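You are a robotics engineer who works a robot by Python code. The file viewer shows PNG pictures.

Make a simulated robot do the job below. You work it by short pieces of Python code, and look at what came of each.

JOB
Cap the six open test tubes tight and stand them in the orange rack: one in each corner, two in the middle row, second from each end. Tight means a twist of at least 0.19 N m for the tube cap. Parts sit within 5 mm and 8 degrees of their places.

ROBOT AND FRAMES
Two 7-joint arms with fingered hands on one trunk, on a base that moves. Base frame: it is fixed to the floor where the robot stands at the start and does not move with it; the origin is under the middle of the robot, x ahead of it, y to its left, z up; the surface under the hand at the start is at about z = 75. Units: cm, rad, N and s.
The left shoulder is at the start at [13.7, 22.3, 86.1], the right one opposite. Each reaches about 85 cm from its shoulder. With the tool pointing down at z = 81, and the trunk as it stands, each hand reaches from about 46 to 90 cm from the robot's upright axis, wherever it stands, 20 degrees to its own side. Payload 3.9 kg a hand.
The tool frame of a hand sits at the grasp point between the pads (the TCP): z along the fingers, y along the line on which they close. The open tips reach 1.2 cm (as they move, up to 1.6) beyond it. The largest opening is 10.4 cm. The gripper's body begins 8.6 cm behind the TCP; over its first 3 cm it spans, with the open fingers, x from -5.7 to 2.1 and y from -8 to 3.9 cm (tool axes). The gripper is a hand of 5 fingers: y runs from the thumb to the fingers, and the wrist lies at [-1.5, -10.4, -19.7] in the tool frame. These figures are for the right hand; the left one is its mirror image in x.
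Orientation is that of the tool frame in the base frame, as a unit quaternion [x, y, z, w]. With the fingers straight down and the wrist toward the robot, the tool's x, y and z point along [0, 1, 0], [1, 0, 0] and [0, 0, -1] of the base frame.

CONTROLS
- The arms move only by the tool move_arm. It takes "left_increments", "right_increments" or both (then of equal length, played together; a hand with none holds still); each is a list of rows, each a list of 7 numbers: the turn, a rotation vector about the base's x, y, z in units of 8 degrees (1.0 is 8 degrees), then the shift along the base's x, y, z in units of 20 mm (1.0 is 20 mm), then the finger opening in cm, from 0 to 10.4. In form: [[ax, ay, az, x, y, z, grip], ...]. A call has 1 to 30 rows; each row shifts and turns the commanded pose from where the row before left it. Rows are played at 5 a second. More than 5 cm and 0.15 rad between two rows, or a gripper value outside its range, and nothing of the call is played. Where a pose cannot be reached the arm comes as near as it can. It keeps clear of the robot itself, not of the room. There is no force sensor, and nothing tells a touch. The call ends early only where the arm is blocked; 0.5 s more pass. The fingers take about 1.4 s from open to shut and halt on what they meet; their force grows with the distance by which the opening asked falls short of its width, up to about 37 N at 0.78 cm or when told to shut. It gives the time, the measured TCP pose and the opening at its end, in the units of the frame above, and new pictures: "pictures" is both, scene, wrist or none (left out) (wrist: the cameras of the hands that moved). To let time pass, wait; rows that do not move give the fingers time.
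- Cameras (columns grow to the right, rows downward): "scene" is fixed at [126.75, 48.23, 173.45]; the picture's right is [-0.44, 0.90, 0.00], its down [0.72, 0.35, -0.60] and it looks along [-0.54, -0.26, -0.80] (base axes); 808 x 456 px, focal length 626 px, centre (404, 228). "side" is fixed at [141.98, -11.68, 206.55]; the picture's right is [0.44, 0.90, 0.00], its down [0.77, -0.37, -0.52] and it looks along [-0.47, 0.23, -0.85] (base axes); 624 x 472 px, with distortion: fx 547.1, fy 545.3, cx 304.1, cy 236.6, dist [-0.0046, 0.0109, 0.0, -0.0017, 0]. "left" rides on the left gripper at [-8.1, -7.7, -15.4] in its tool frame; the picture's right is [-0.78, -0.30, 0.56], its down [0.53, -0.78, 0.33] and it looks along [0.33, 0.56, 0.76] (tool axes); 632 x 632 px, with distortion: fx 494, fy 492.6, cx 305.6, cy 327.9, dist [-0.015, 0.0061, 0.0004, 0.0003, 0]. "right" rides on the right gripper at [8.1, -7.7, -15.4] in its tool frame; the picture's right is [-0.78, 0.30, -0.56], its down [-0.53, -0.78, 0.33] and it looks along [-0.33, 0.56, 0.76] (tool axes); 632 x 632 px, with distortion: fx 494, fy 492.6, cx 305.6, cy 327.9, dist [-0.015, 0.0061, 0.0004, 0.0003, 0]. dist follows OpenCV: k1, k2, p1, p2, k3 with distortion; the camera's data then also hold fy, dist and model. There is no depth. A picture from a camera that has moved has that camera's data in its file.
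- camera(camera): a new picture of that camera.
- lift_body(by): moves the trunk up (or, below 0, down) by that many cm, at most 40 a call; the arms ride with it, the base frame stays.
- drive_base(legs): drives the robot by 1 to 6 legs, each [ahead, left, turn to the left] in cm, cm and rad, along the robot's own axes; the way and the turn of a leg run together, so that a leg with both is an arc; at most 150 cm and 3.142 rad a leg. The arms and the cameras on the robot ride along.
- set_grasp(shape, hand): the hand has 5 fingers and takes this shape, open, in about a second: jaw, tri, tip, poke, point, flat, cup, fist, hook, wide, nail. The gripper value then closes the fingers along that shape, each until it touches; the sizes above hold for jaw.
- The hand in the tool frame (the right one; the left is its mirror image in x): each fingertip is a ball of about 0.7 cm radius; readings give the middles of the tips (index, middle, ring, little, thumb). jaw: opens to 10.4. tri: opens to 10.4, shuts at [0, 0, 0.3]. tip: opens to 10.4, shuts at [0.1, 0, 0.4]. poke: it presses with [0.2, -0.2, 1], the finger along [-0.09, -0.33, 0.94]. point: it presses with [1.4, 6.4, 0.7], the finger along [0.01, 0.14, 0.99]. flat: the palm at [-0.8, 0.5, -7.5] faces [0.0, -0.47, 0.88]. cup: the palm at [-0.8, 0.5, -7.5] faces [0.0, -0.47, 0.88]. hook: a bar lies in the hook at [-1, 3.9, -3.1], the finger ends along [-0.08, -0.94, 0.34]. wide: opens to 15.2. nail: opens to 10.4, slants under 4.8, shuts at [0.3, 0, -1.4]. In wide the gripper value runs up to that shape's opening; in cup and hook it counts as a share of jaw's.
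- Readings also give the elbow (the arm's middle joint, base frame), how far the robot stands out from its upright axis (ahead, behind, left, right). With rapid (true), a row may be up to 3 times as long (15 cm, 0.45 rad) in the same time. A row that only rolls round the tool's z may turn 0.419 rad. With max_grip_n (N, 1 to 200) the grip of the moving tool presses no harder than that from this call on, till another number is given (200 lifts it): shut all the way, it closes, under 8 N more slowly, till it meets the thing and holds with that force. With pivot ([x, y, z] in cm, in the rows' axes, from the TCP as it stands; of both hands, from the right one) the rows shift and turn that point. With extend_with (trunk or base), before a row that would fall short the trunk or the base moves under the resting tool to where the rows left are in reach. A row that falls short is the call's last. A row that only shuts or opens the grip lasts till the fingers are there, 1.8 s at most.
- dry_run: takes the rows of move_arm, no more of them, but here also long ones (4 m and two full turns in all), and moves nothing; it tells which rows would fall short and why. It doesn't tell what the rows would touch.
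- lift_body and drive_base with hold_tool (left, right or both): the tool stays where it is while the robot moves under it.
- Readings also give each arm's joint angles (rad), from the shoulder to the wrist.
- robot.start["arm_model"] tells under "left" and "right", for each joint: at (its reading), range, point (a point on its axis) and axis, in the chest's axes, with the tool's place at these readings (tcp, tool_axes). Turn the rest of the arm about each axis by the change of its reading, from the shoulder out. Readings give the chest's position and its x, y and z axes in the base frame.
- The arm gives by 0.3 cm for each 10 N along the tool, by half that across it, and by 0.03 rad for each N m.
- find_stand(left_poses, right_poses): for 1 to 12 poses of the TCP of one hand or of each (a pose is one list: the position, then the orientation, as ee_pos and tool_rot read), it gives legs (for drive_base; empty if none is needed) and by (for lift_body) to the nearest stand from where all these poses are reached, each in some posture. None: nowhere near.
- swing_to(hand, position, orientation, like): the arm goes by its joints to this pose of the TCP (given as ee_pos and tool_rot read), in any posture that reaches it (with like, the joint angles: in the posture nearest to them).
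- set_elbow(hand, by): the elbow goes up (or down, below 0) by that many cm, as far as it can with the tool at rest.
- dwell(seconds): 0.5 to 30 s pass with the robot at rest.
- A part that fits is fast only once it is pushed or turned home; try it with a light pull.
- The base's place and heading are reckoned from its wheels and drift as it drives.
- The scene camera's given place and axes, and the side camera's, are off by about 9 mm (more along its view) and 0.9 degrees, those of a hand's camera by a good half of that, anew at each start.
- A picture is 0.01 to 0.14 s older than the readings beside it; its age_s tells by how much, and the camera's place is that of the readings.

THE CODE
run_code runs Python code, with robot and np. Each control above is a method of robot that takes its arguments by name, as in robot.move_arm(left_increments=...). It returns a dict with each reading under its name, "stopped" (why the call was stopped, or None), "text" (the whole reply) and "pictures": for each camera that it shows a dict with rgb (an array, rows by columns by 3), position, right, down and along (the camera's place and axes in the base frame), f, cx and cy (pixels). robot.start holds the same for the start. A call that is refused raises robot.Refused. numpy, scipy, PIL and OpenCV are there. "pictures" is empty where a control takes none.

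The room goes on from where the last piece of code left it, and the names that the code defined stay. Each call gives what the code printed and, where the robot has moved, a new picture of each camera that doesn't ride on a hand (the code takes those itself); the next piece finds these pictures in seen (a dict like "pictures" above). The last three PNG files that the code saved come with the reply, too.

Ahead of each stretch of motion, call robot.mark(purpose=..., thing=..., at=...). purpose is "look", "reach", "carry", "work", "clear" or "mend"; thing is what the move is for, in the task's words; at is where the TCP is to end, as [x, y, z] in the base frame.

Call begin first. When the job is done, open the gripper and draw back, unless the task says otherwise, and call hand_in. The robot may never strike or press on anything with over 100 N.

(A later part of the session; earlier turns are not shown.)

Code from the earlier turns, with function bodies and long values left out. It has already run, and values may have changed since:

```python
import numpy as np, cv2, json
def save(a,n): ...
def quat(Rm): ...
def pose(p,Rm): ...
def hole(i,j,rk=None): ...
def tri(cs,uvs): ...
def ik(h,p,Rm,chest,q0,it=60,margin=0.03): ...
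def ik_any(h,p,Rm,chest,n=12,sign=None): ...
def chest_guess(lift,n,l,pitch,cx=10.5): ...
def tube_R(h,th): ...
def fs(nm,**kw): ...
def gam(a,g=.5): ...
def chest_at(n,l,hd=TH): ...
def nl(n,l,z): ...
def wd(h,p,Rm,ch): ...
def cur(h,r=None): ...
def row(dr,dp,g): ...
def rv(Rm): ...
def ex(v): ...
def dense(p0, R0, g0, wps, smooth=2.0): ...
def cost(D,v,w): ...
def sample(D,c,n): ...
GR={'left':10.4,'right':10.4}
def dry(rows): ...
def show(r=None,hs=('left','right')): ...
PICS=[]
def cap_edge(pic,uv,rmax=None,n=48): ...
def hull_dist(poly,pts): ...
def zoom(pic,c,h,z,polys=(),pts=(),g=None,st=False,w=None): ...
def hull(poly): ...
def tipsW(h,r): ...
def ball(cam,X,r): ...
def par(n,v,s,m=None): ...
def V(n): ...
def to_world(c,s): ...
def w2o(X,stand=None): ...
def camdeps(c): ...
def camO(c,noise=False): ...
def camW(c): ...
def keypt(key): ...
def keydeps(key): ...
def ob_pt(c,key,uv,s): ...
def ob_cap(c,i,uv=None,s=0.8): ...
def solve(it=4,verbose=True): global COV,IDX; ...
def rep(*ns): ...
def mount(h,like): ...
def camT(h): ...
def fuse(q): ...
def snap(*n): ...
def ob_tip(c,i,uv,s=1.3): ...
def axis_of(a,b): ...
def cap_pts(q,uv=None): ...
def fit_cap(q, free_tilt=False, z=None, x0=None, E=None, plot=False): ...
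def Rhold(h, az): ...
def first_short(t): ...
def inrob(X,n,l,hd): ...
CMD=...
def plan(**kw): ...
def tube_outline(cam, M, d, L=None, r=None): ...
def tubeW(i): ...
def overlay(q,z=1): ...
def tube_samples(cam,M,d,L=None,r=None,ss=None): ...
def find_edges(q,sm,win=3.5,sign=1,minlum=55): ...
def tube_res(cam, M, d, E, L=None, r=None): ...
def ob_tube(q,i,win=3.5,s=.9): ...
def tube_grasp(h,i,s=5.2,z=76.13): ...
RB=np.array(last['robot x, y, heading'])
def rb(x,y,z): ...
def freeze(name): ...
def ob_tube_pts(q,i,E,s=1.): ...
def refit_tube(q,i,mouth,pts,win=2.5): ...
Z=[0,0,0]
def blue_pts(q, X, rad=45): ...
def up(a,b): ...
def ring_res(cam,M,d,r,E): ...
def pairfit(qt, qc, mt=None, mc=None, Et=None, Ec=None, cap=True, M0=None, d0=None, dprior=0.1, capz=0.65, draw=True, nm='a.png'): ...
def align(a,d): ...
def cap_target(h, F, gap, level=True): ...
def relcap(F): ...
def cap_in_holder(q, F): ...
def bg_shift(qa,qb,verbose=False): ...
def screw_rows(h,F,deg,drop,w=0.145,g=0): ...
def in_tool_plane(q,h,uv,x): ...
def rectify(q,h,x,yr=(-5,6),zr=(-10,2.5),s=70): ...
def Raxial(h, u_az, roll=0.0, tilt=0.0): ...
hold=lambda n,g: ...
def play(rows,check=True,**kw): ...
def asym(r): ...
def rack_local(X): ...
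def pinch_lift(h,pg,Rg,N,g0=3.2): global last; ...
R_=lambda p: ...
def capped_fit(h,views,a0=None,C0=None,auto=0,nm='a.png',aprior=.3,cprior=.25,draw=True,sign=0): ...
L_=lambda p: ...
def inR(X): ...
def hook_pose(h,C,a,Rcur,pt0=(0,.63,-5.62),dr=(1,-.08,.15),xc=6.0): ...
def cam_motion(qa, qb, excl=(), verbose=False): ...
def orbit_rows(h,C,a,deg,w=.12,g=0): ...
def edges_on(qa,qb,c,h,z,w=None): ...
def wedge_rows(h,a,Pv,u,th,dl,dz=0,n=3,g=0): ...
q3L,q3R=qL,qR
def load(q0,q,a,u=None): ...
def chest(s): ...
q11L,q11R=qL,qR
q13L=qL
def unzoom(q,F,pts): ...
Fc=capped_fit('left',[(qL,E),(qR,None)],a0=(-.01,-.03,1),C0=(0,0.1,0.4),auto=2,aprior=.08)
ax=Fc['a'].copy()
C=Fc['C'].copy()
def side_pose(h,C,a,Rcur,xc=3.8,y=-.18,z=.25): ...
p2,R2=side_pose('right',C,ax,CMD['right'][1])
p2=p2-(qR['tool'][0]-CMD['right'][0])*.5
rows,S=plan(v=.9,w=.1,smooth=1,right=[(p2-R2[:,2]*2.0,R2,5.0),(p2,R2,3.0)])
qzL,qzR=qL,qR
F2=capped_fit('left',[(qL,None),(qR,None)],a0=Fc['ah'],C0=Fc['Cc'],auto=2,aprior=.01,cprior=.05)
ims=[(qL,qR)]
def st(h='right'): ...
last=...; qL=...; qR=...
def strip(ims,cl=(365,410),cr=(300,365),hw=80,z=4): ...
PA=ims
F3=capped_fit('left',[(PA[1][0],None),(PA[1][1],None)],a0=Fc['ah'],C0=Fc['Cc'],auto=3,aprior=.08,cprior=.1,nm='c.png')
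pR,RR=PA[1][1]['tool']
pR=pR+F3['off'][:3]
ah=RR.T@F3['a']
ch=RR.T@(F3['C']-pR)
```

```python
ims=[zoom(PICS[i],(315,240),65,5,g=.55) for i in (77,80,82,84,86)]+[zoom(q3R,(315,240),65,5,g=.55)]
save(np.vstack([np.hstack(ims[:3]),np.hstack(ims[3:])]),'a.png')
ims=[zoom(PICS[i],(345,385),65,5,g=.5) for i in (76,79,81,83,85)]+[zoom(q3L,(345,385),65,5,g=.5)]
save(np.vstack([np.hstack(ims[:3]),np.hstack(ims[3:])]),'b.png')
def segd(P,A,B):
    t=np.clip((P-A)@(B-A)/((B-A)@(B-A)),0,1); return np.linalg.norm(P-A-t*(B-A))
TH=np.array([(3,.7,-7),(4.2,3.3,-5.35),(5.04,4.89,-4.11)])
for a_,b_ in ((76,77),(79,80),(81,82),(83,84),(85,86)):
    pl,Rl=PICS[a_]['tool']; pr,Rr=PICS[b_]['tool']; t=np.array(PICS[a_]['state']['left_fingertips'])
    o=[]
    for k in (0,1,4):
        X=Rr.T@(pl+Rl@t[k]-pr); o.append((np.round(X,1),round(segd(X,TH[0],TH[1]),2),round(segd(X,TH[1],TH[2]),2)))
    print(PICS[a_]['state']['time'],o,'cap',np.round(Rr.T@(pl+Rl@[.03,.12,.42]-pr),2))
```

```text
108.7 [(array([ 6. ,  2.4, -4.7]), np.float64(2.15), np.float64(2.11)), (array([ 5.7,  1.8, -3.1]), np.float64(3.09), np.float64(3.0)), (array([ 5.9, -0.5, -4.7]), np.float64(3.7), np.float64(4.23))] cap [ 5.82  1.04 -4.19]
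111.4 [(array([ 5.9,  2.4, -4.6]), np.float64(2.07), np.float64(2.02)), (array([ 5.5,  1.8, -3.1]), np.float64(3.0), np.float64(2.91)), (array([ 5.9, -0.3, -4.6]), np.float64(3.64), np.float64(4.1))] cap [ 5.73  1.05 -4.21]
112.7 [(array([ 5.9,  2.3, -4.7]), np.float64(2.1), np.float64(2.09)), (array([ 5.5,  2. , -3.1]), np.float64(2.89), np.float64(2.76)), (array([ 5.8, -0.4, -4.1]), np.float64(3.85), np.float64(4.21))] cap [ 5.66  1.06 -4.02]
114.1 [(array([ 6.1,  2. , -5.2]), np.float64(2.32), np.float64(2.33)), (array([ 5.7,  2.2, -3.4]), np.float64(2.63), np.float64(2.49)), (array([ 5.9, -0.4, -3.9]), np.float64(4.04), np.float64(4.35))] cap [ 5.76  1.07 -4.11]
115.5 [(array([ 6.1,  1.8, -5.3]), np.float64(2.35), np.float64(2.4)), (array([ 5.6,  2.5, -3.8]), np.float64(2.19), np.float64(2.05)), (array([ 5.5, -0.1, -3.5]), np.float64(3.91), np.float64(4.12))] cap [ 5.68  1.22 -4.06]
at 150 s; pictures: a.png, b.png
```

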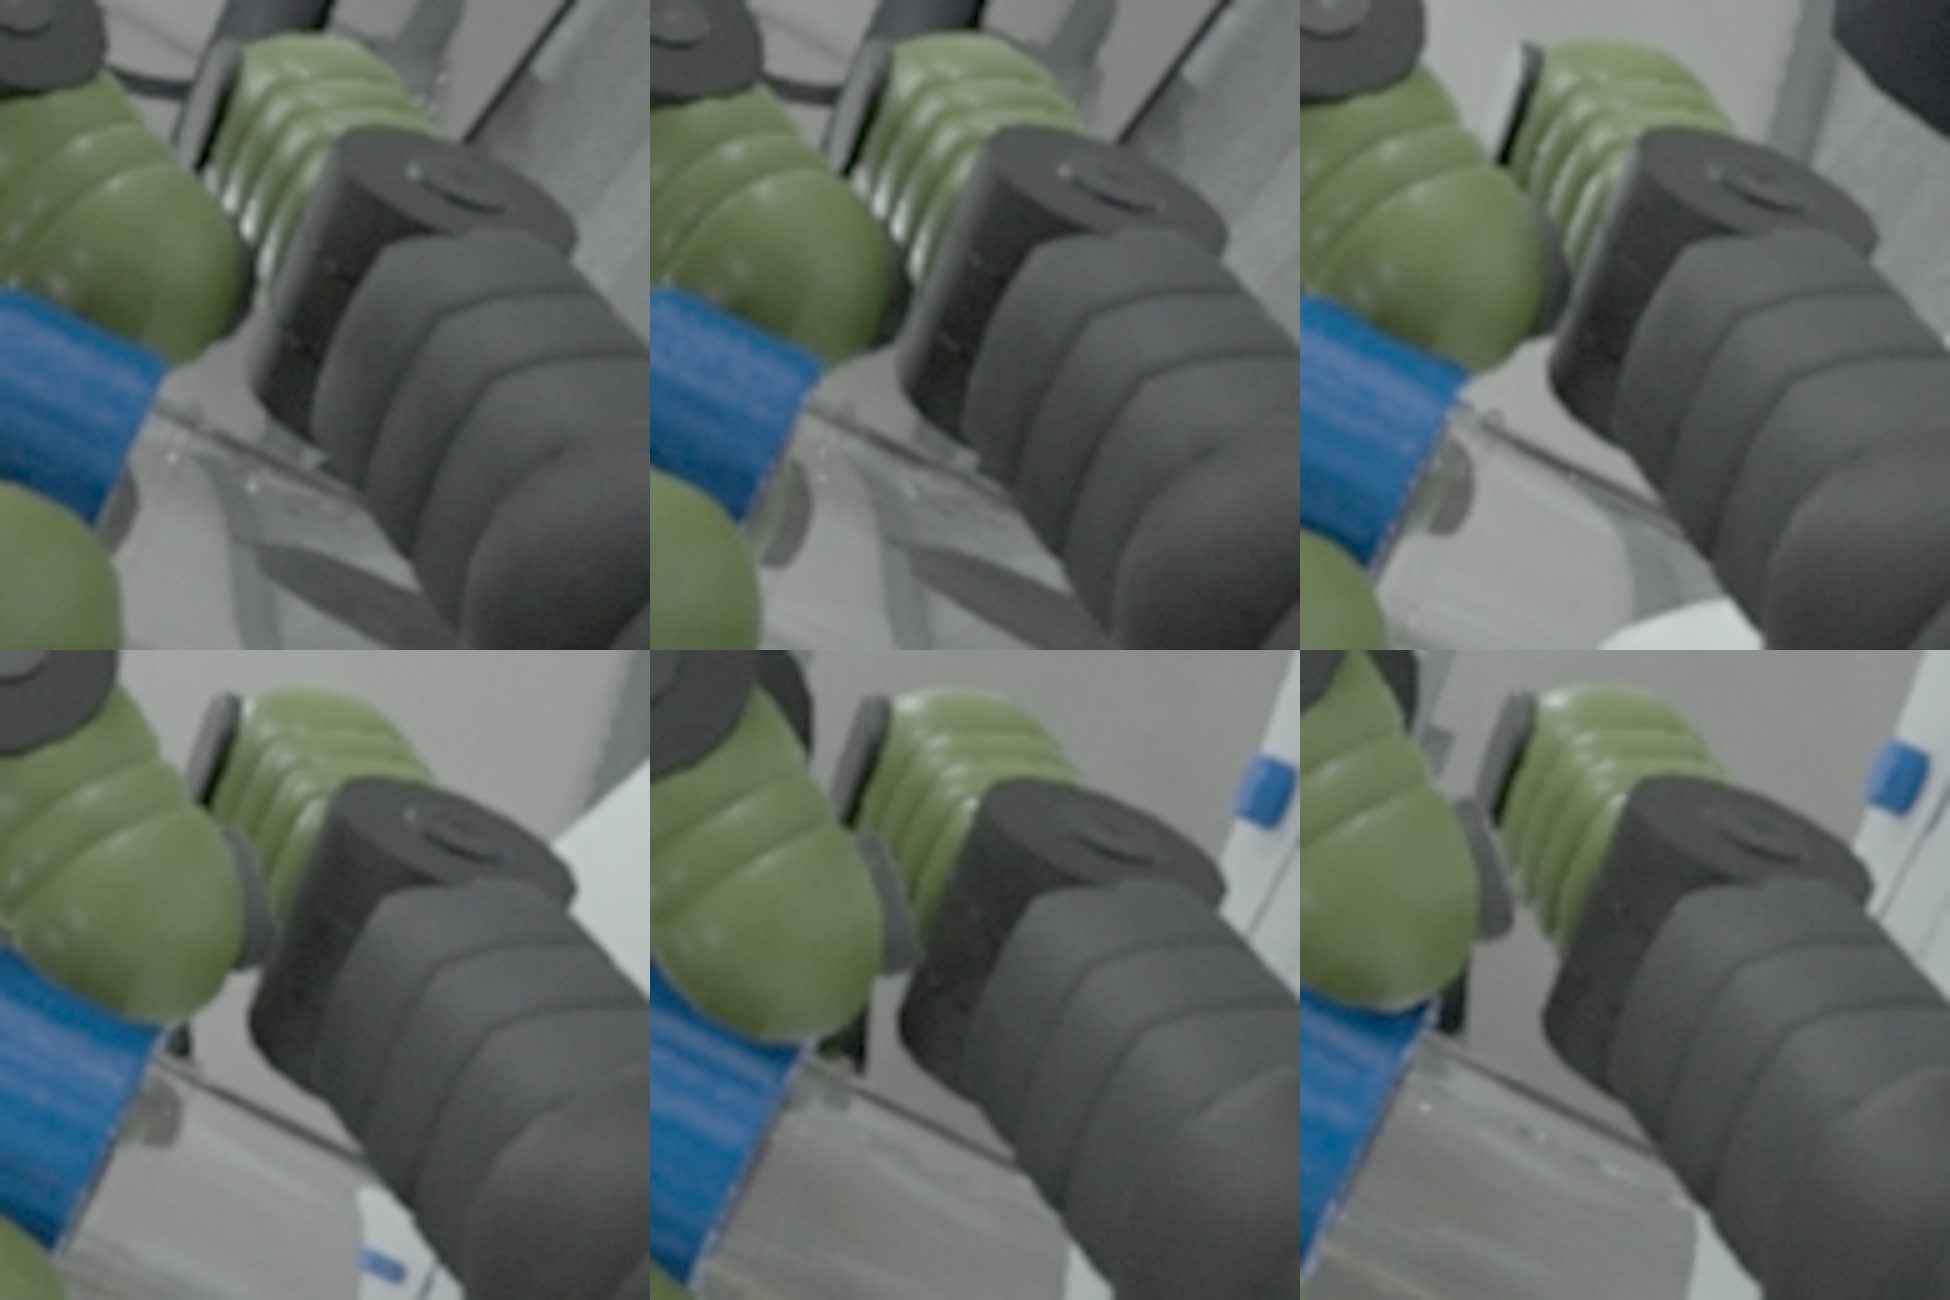

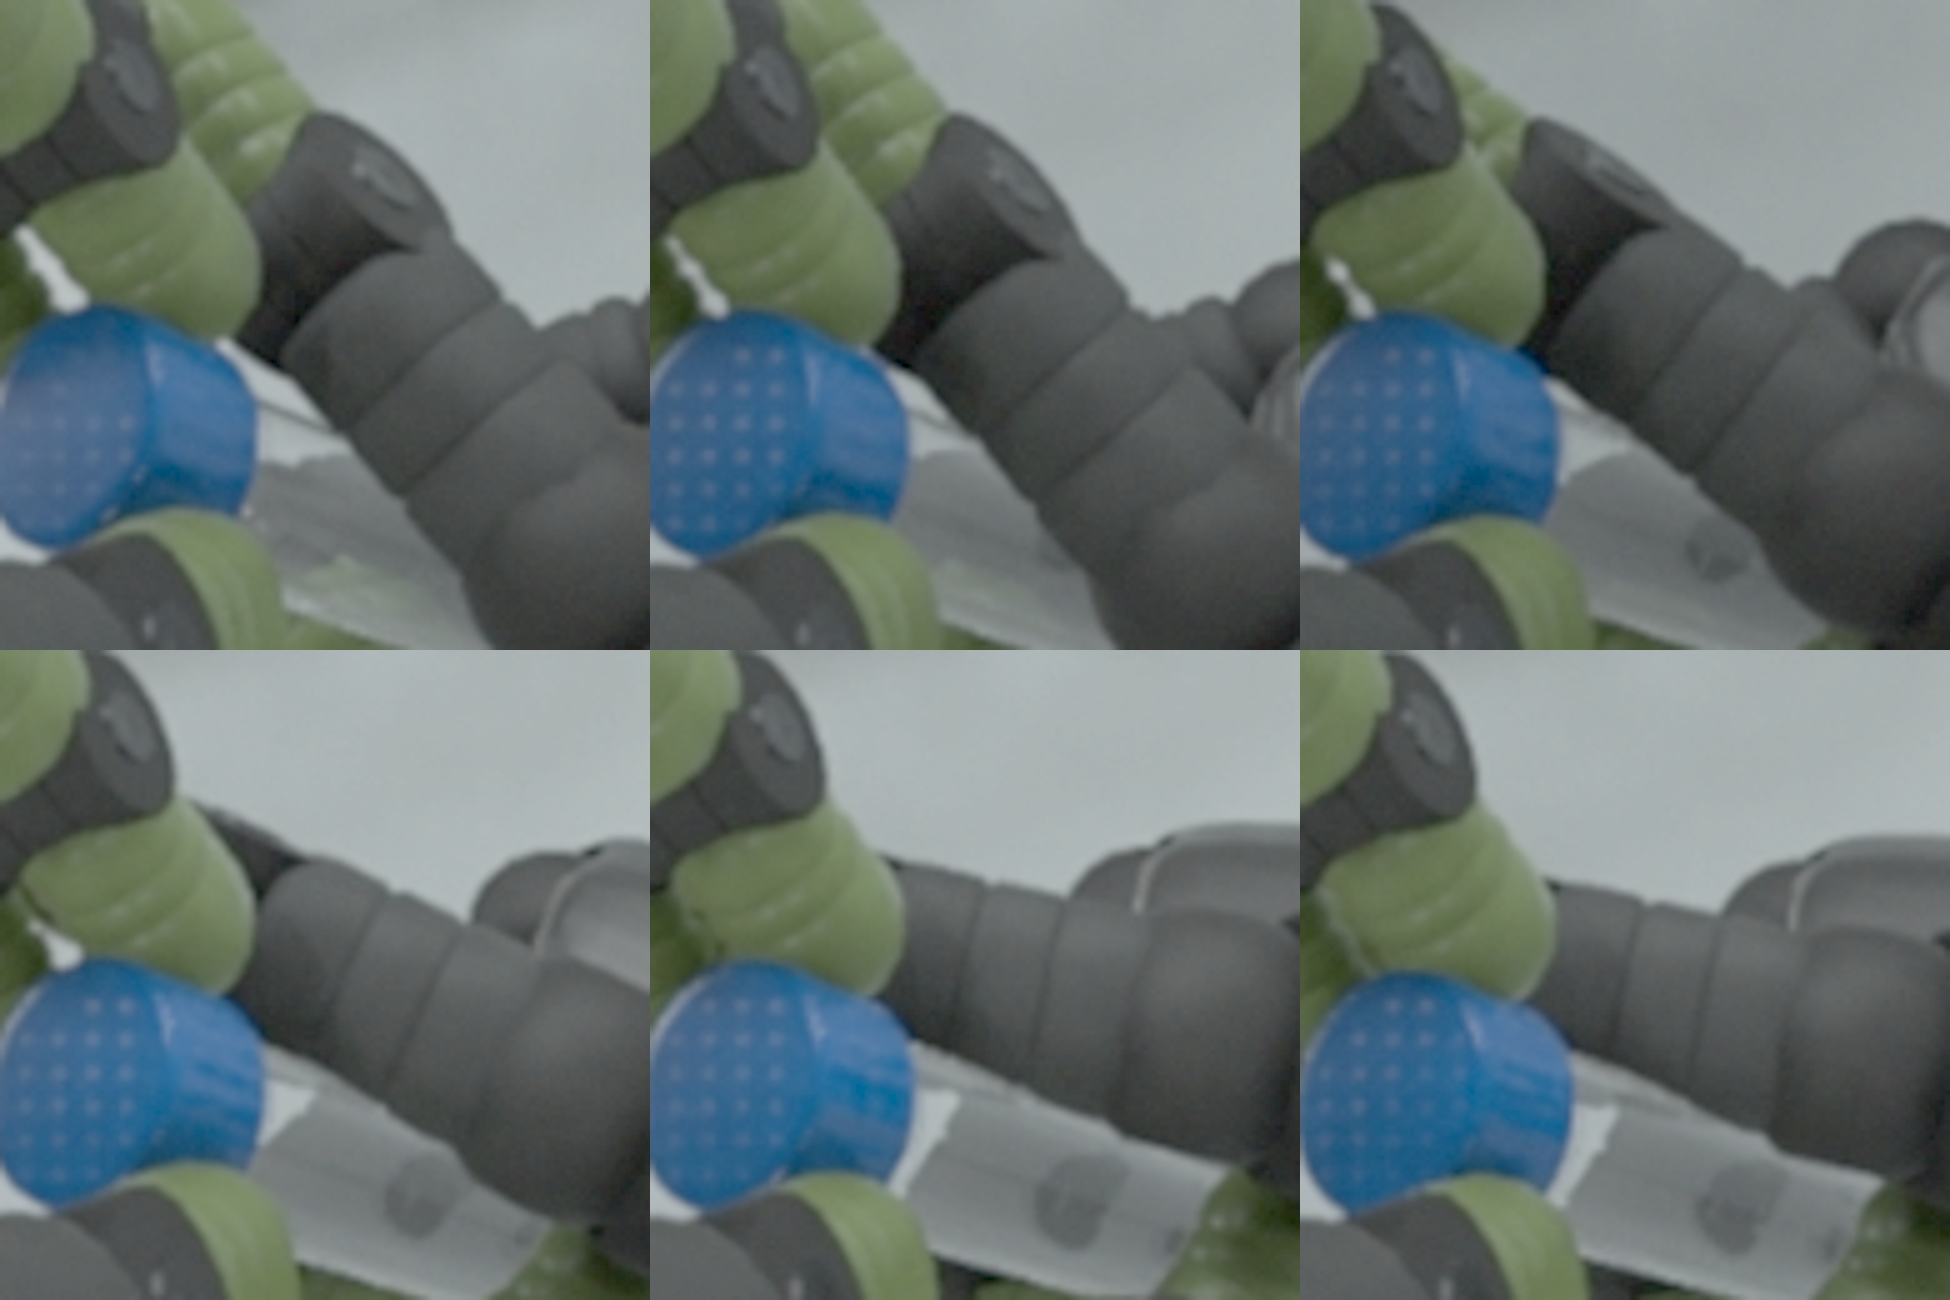

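```python
pR,RR=CMD['right']
robot.mark(purpose='clear',thing='test tube: let go with the right hand',at=list(pR-RR[:,2]*5.5))
play({'right':[row(Z,Z,4.5)]},free=False)
rows,S=plan(v=1.6,right=[(pR-RR[:,2]*5.5-RR[:,0]*1.0,RR,4.5)]); play(rows)
qL,qR=snap('left','right'); st('left')
Fc=capped_fit('left',[(qL,None),(qR,None)],a0=(-.3,-.1,1),C0=(0,0.1,0.4),auto=3,aprior=.2)
```

```text
right err [-0.012 -0.083 -0.024] [ 0.004  0.001 -0.003]
   right err [ 0.054 -0.087 -0.041] [ 0.001  0.002 -0.004]
   left w 0.98 I [-0.97, 1.09, 0.47] M [0.84, 1.06, 0.3] T [-0.04, -1.5, 0.24]
cap in hand [-0.064  0.144  0.418] axis in hand [-0.236 -0.291  0.927] sd [0.063 0.066 0.119 0.022 0.023] 
  C [63.877 21.178 92.683] a [0.195 0.461 0.866] (30.0 deg off vertical) bottom [62.047 16.842 84.546] off [-0.068  0.019  0.093  1.55  -0.059] cost 18.2/90
at 153 s; pictures: scene, side, a.png
```

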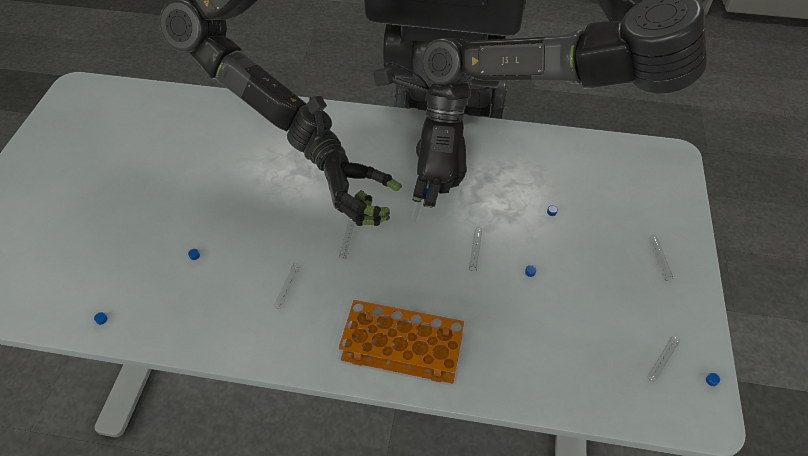

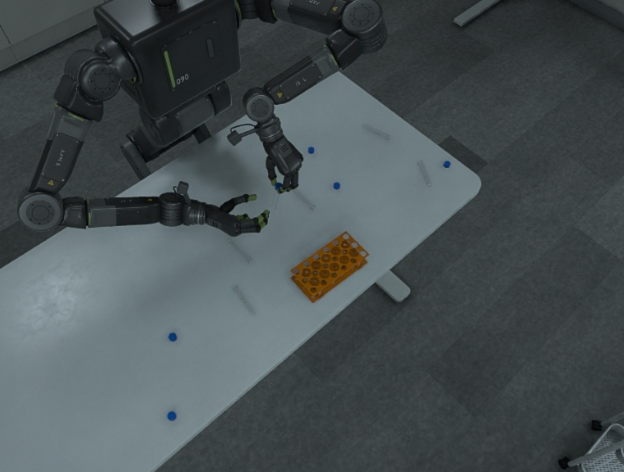

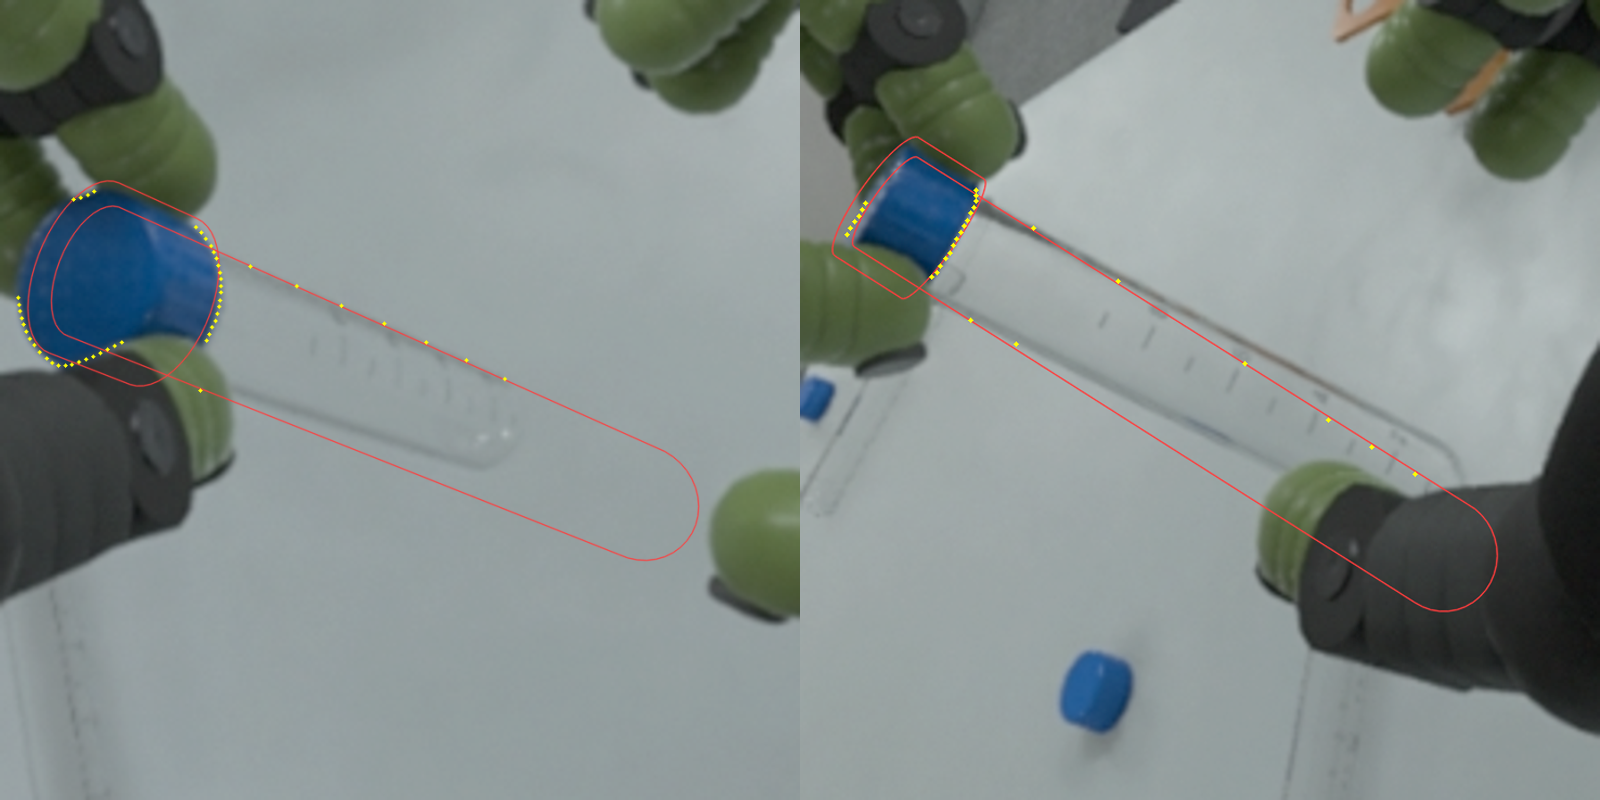

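```python
E1=unzoom(qL,Fc,[(518,432),(505,460),(480,468),(513,402),(430,452),(300,410),(400,336),(300,293)])
E2=unzoom(qR,Fc,[(1440-800,441),(1460-800,472),(1300-800,363),(1150-800,285),(1250-800,458),(1100-800,382)])
Fc=capped_fit('left',[(qL,E1),(qR,E2)],a0=(-.03,0,1),C0=(0,0.08,0.42),auto=1,aprior=.2)
```

```text
cap in hand [0.018 0.171 0.488] axis in hand [-0.025 -0.03   0.999] sd [0.049 0.049 0.093 0.004 0.004] 
  C [63.866 21.253 92.602] a [0.045 0.176 0.983] (10.5 deg off vertical) bottom [63.445 19.599 83.358] off [ 0.006  0.014  0.04  -0.03   0.158] cost 22.7/134
at 153 s; pictures: a.png
```

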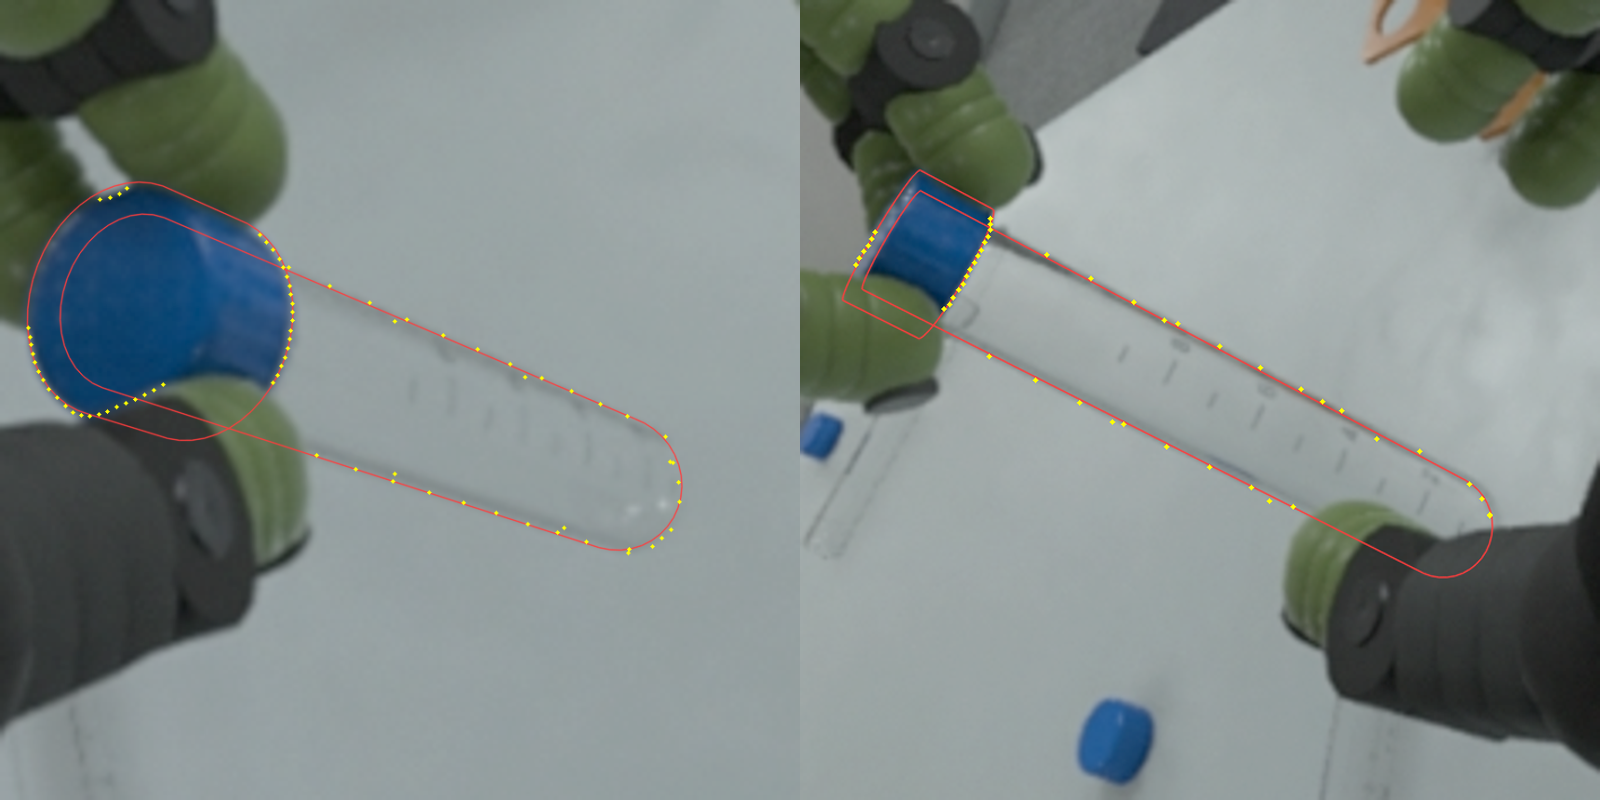

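```python
last=robot.set_grasp(shape='hook',hand='right'); GR['right']=10.4
pL,RL=CMD['left']; RL2=align(RL@-Fc['ah'],[0,0,1.])@RL; Cw=pL+RL@Fc['Cc']; pL2=Cw-RL2@Fc['Cc']
ax=np.array([0,0,1.]); HK=dict(pt0=(0,1.15,-5.7),dr=(1,0,.27),xc=6.15)
ph,Rh=hook_pose('right',Cw,ax,Rhold('right',RB[2]+np.radians(36)),**HK)
zz=Rh[:,2].copy(); zz[2]=0; zz/=np.linalg.norm(zz)
rows,S=plan(v=2.2,w=.1,smooth=1.5,left=[(pL2,RL2,0)],right=[(ph-zz*7.5+Rh[:,1]*.6,Rh,10.4),(ph-zz*3.0+Rh[:,1]*.4,Rh,10.4),(ph-zz*1.5+Rh[:,1]*.2,Rh,10.4)])
for (p,Rm,g),(pl,Rl,_) in zip(S['right'],S['left']): print(np.round(Rm.T@(pl+Rl@Fc['Cc']-p),1),np.round(Rm.T@(pl+Rl@Fc['Bh']-p),1))
print(dry(rows)); print(Cw,ph,Rh)
```

```text
[ 4.8 -0.   5.9] [-4.6  0.1  5.4]
[ 4.5 -0.   5.6] [-4.8  0.   4.9]
[4.2 0.  5. ] [-5.1  0.   3.7]
[4.  0.1 4.4] [-5.2  0.1  2.6]
[3.9 0.3 3.8] [-5.2  0.2  1.4]
[4.  0.5 3. ] [-4.9  0.4  0.1]
[4.5 0.6 1.2] [-4.4  0.6 -1.7]
[ 5.   0.7 -0.7] [-4.   0.7 -3.4]
[ 5.4  0.9 -2. ] [-3.7  0.9 -4.5]
[ 5.5  1.  -2.6] [-3.5  0.9 -5.1]
every row is in reach
[63.987 21.454 92.543] [63.051 26.997 87.878] [[-0.01   0.999  0.037]
 [-0.26  -0.039  0.965]
 [ 0.965  0.     0.261]]
at 155 s; pictures: scene, side
```

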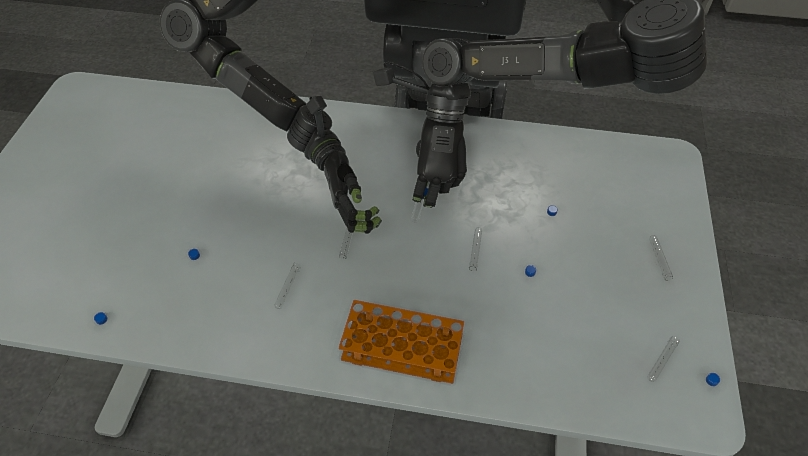

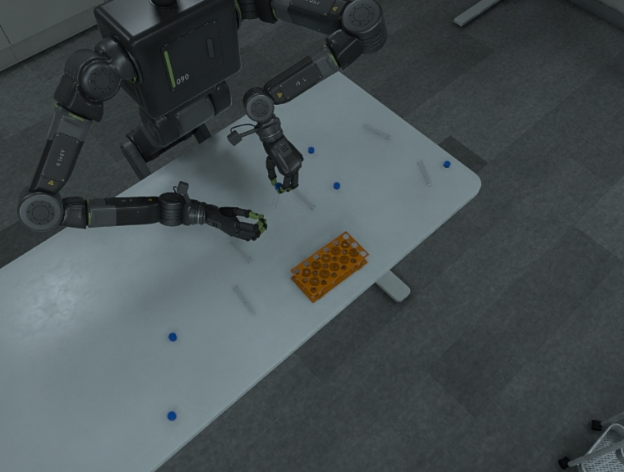

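```python
rows,S=plan(v=2.2,w=.1,smooth=1.5,left=[(pL2,RL2,0)],right=[(ph-zz*7.5+Rh[:,1]*.6,Rh,10.4),(ph-zz*2.5+Rh[:,1]*.4,Rh,10.4),(ph,Rh,10.4)])
robot.mark(purpose='reach',thing='test tube: hold it for tightening',at=list(ph))
play(rows,free=False)
qL,qR=snap('left','right'); qzL,qzR=qL,qR; st(); ims=[(qL,qR)]
F2=capped_fit('left',[(qL,None),(qR,None)],a0=Fc['ah'],C0=Fc['Cc'],auto=2,aprior=.03,cprior=.07,nm='b.png')
pR,RR=qR['tool']; pR=pR+F2['off'][:3]; ah=RR.T@F2['a']; ch=RR.T@(F2['C']-pR); print('axis in right',ah,'cap',ch,'at x=0',ch-ah*ch[0]/ah[0])
assert np.linalg.norm(ch-[5.94,1.15,-4.1])<.45
robot.mark(purpose='work',thing='hold the test tube firmly',at=list(ph))
play({'right':[row(Z,Z,0)]},free=False,max_grip_n=200)
qL,qR=snap('left','right'); ims.append((qL,qR)); load(qzL,qL,ax); print(last['time'],last['right_fingertips'])
for k in range(2):
    last=robot.dwell(seconds=1.5)
    qL,qR=snap('left','right'); load(qzL,qL,ax); print(last['time'],last['right_fingertips'])
ims.append((qL,qR)); strip(ims,(355,420),(300,290))
```

```text
left err [ 0.071 -0.131 -0.085] [-0.003  0.001  0.002]
   right err [-0.111  0.043  0.032] [0.003 0.001 0.002]
   right w 3.97 I [0.8, 3.33, -1.67] M [-1.1, 3.76, -1.09] T [5.0, 4.81, -4.22]
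cap in hand [0.052 0.162 0.448] axis in hand [ 0.003 -0.08   0.997] sd [0.03  0.033 0.055 0.015 0.016] 
  C [64.014 21.387 92.591] a [ 0.058 -0.004  0.998] (3.3 deg off vertical) bottom [63.472 21.422 83.206] off [ 0.008  0.016 -0.07  -0.157  0.215] cost 5.2/69
axis in right [0.963 0.057 0.262] cap [ 6.074  1.272 -4.127] at x=0 [ 0.     0.91  -5.776]
   right err [-0.141  0.053  0.072] [ 0.002 -0.001  0.005]
  rot [-1.675  1.118 -0.604] yaw -0.60 mrad (-0.020 Nm) axial 0.51 mm lateral [-0.732  0.358  0.   ] 
158.6 [[0.78, 0.48, -4.31], [-0.99, 0.3, -4.63], [-2.71, -0.03, -5.16], [-4.4, -0.21, -5.93], [4.97, 4.89, -4.17]]
  rot [-2.192  1.442  0.885] yaw 0.89 mrad (0.030 Nm) axial -0.03 mm lateral [-0.647  0.565  0.   ] 
160.1 [[0.79, 0.05, -5.23], [-1.06, 0.01, -5.68], [-2.73, -0.04, -6.3], [-4.39, -0.17, -6.54], [4.97, 4.9, -4.29]]
  rot [-1.571  0.875 -0.012] yaw -0.01 mrad (-0.000 Nm) axial 0.15 mm lateral [-0.869  0.445  0.   ] 
161.6 [[0.76, -0.18, -6.22], [-1.04, -0.32, -6.86], [-2.66, -0.36, -7.02], [-4.4, -0.25, -6.9], [4.97, 4.9, -4.29]]
at 162 s; pictures: scene, side, b.png, a.png
```

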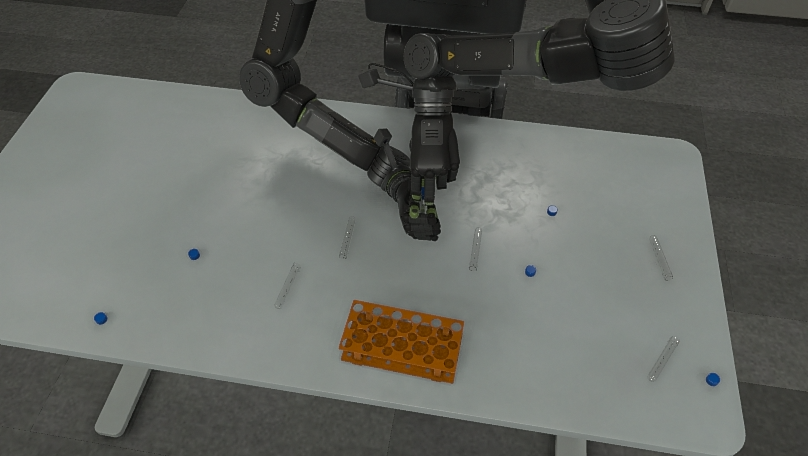

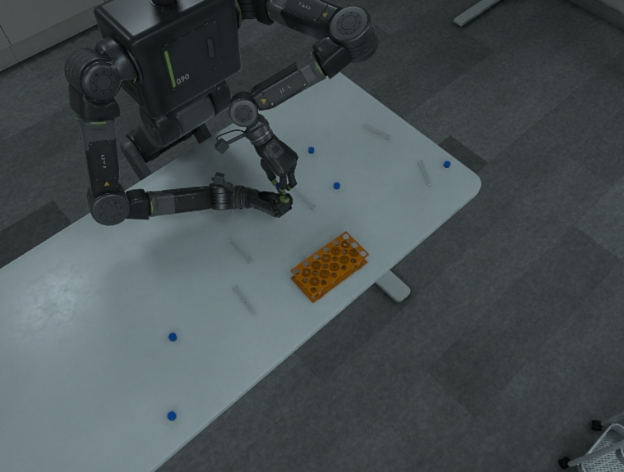

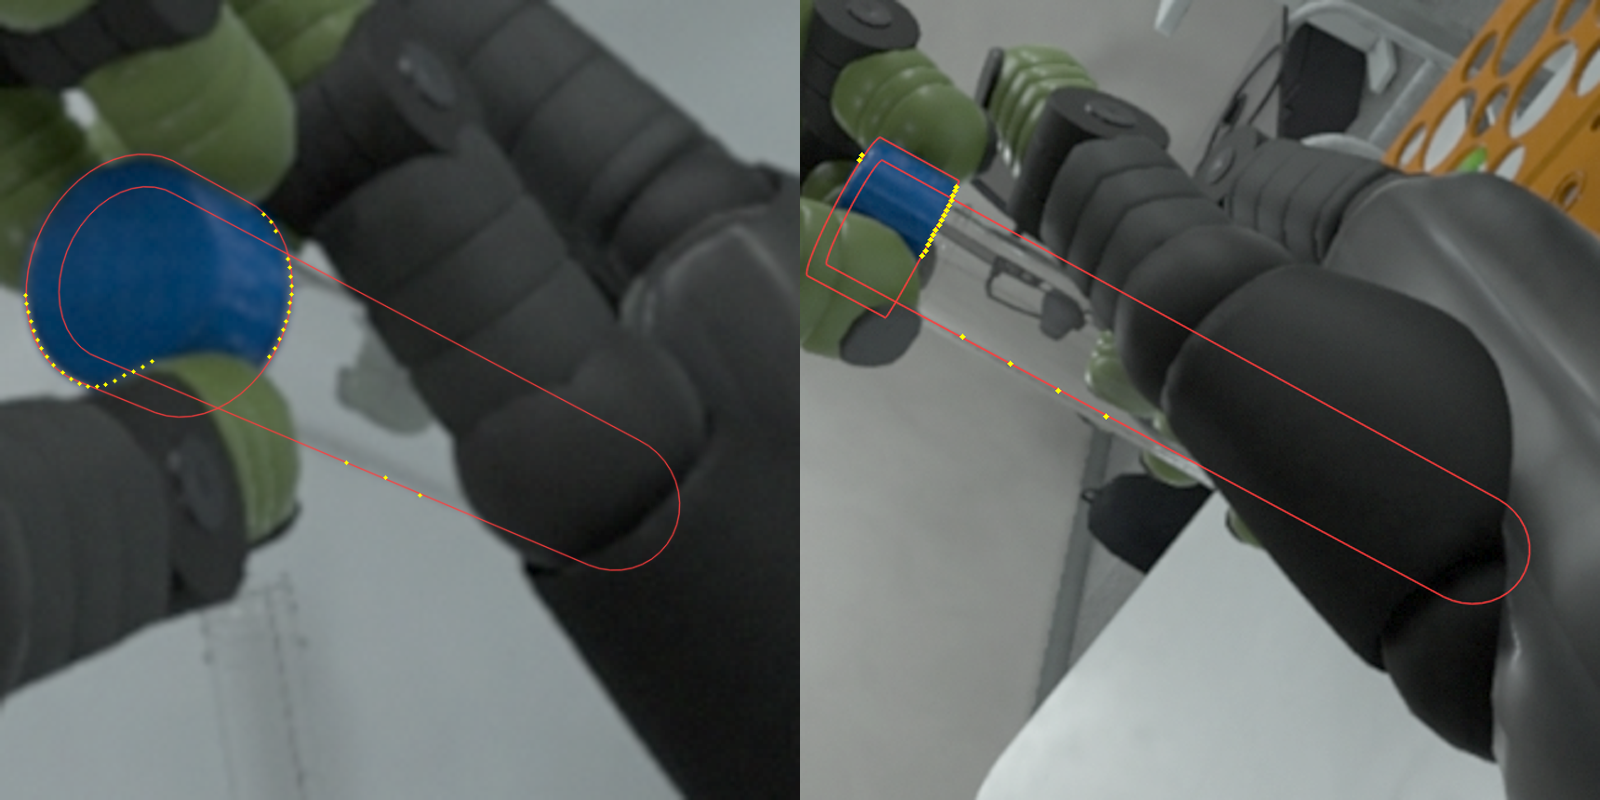

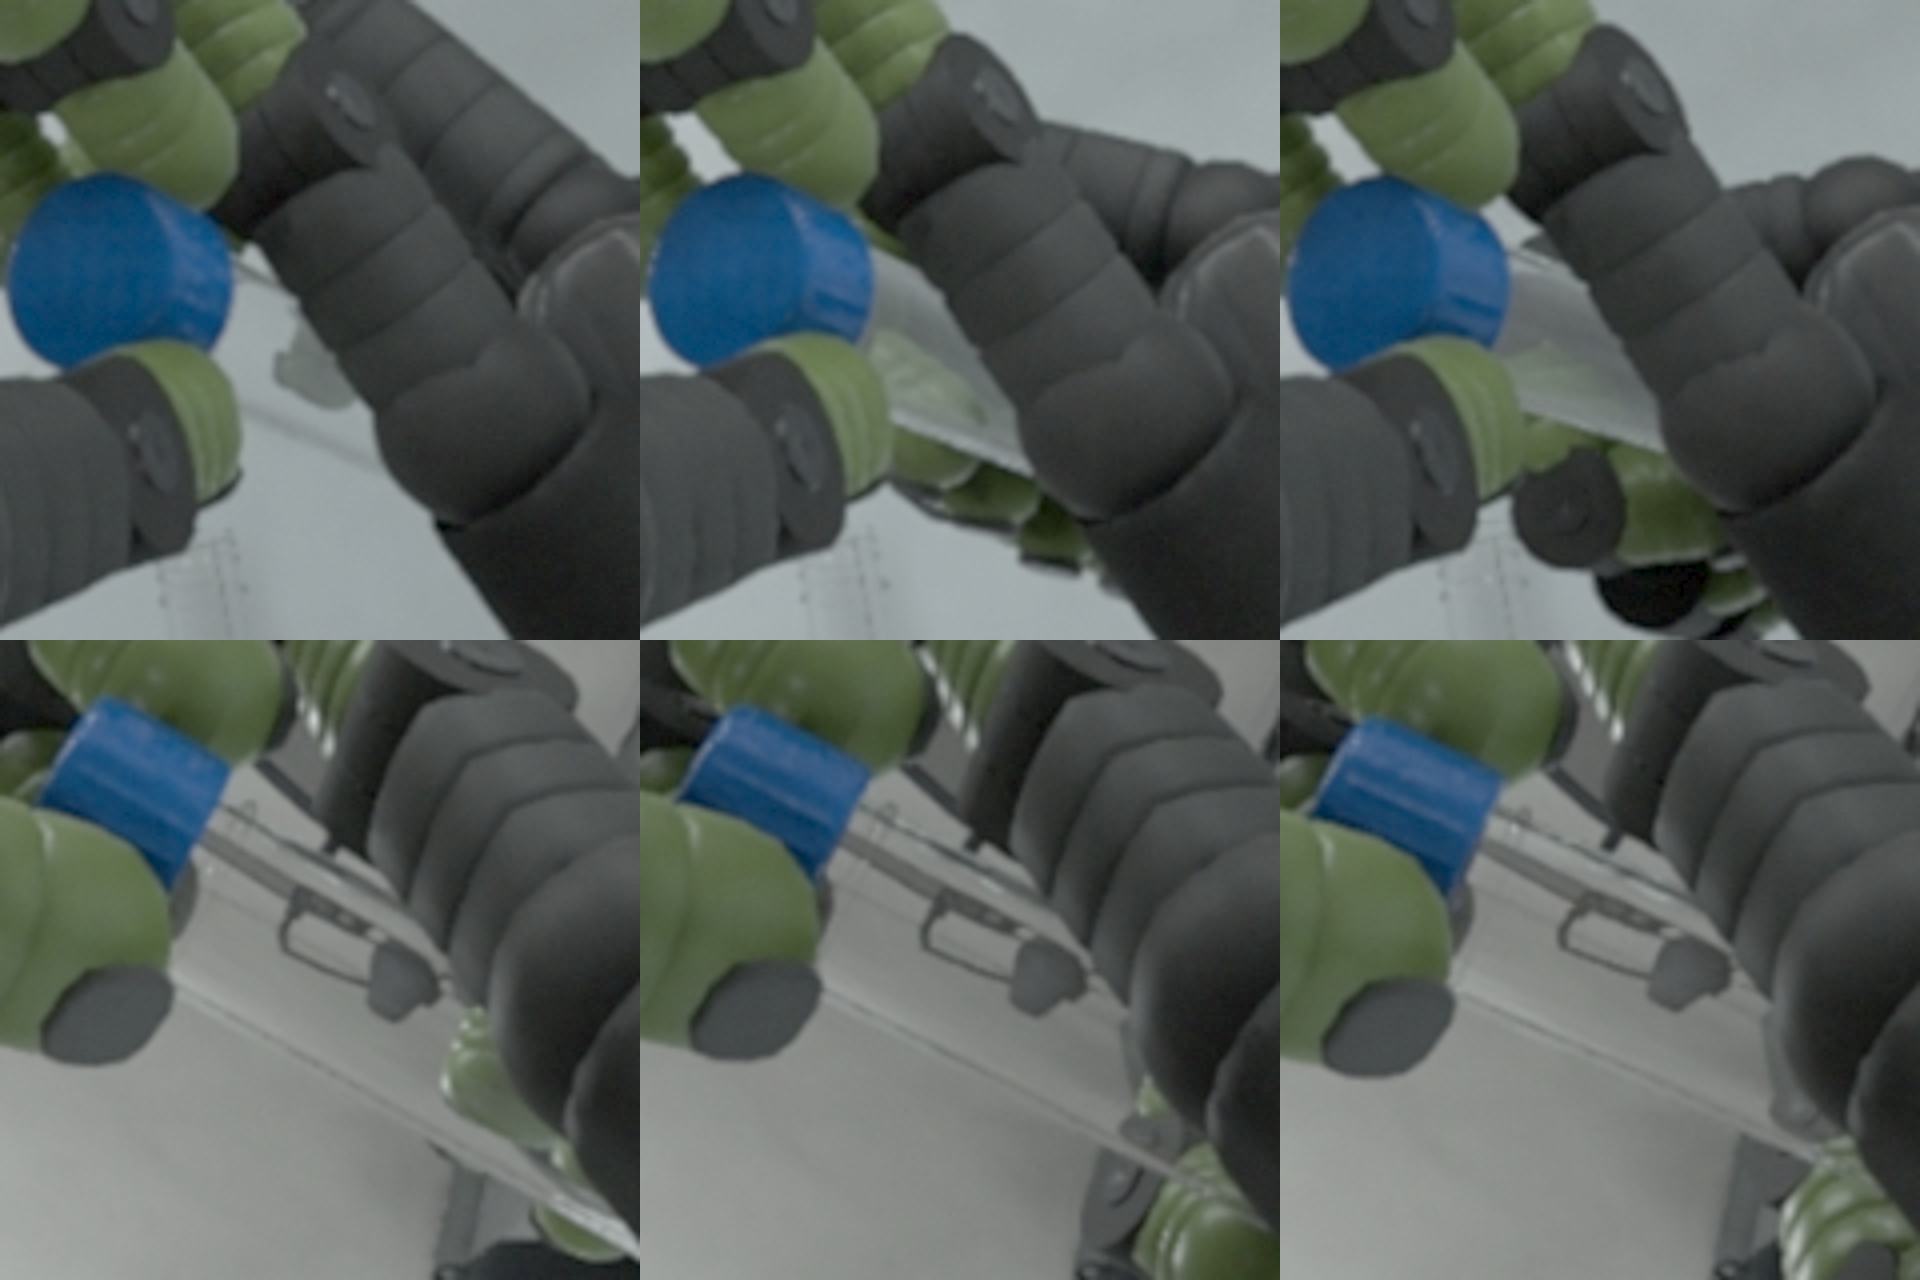

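```python
robot.mark(purpose='work',thing='tighten the cap of the test tube',at=list(CMD['right'][0]))
Cax=qzL['tool'][0]+qzL['tool'][1]@np.array([.03,.15,.45]); ims=[(qL,qR)]; TQ=[]
for k in range(4):
    play(orbit_rows('right',Cw,ax,14),free=False)
    qL,qR=snap('left','right'); ims.append((qL,qR)); b=load(qzL,qL,ax); TQ.append(b); st('left'); print('    ',last['right_fingertips'])
    if b[2]>7.5: break
PB=ims; strip(ims[-3:],(355,420),(300,300))
```

```text
right err [-0.037 -0.136  0.102] [0.002 0.001 0.001]
  rot [-2.08   0.34   1.393] yaw 1.39 mrad (0.046 Nm) axial -0.04 mm lateral [-0.403  0.296  0.   ] 
   left w 0.99 I [-0.82, 1.16, 0.39] M [1.01, 1.06, 0.28] T [-0.16, -1.42, 0.32]
     [[0.78, -0.17, -6.52], [-0.99, -0.34, -6.92], [-2.71, -0.45, -7.33], [-4.57, -0.25, -7.04], [5.09, 4.86, -4.31]]
   right err [ 0.062 -0.169  0.042] [0.002 0.008 0.001]
  rot [-1.973 -0.06   1.939] yaw 1.94 mrad (0.065 Nm) axial 0.10 mm lateral [-0.028  0.257  0.   ] 
   left w 0.95 I [-0.82, 1.16, 0.39] M [0.92, 1.13, 0.35] T [-0.16, -1.42, 0.32]
     [[0.78, -0.17, -6.52], [-0.99, -0.34, -6.92], [-2.71, -0.45, -7.33], [-4.4, -0.28, -7.16], [5.03, 4.9, -4.24]]
   right err [ 0.038 -0.057 -0.108] [0.004 0.005 0.001]
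  rot [-1.972 -0.225  2.121] yaw 2.12 mrad (0.071 Nm) axial 0.57 mm lateral [0.07  0.185 0.   ] 
   left w 0.96 I [-0.82, 1.16, 0.39] M [0.9, 1.1, 0.43] T [0.03, -1.42, 0.27]
     [[0.78, -0.17, -6.52], [-0.99, -0.34, -6.92], [-2.71, -0.45, -7.33], [-4.43, -0.45, -7.36], [5.03, 4.9, -4.24]]
   right err [ 0.032 -0.078 -0.128] [-0.005  0.005  0.002]
  rot [-1.508 -0.775  1.806] yaw 1.81 mrad (0.060 Nm) axial 0.47 mm lateral [-0.079  0.13   0.   ] 
   left w 0.96 I [-0.82, 1.05, 0.57] M [0.96, 1.25, 0.43] T [0.26, -1.41, 0.38]
     [[0.78, -0.17, -6.52], [-0.99, -0.34, -6.92], [-2.71, -0.45, -7.33], [-4.31, -0.41, -7.44], [4.8, 4.96, -4.21]]
at 167 s; pictures: scene, side, a.png
```

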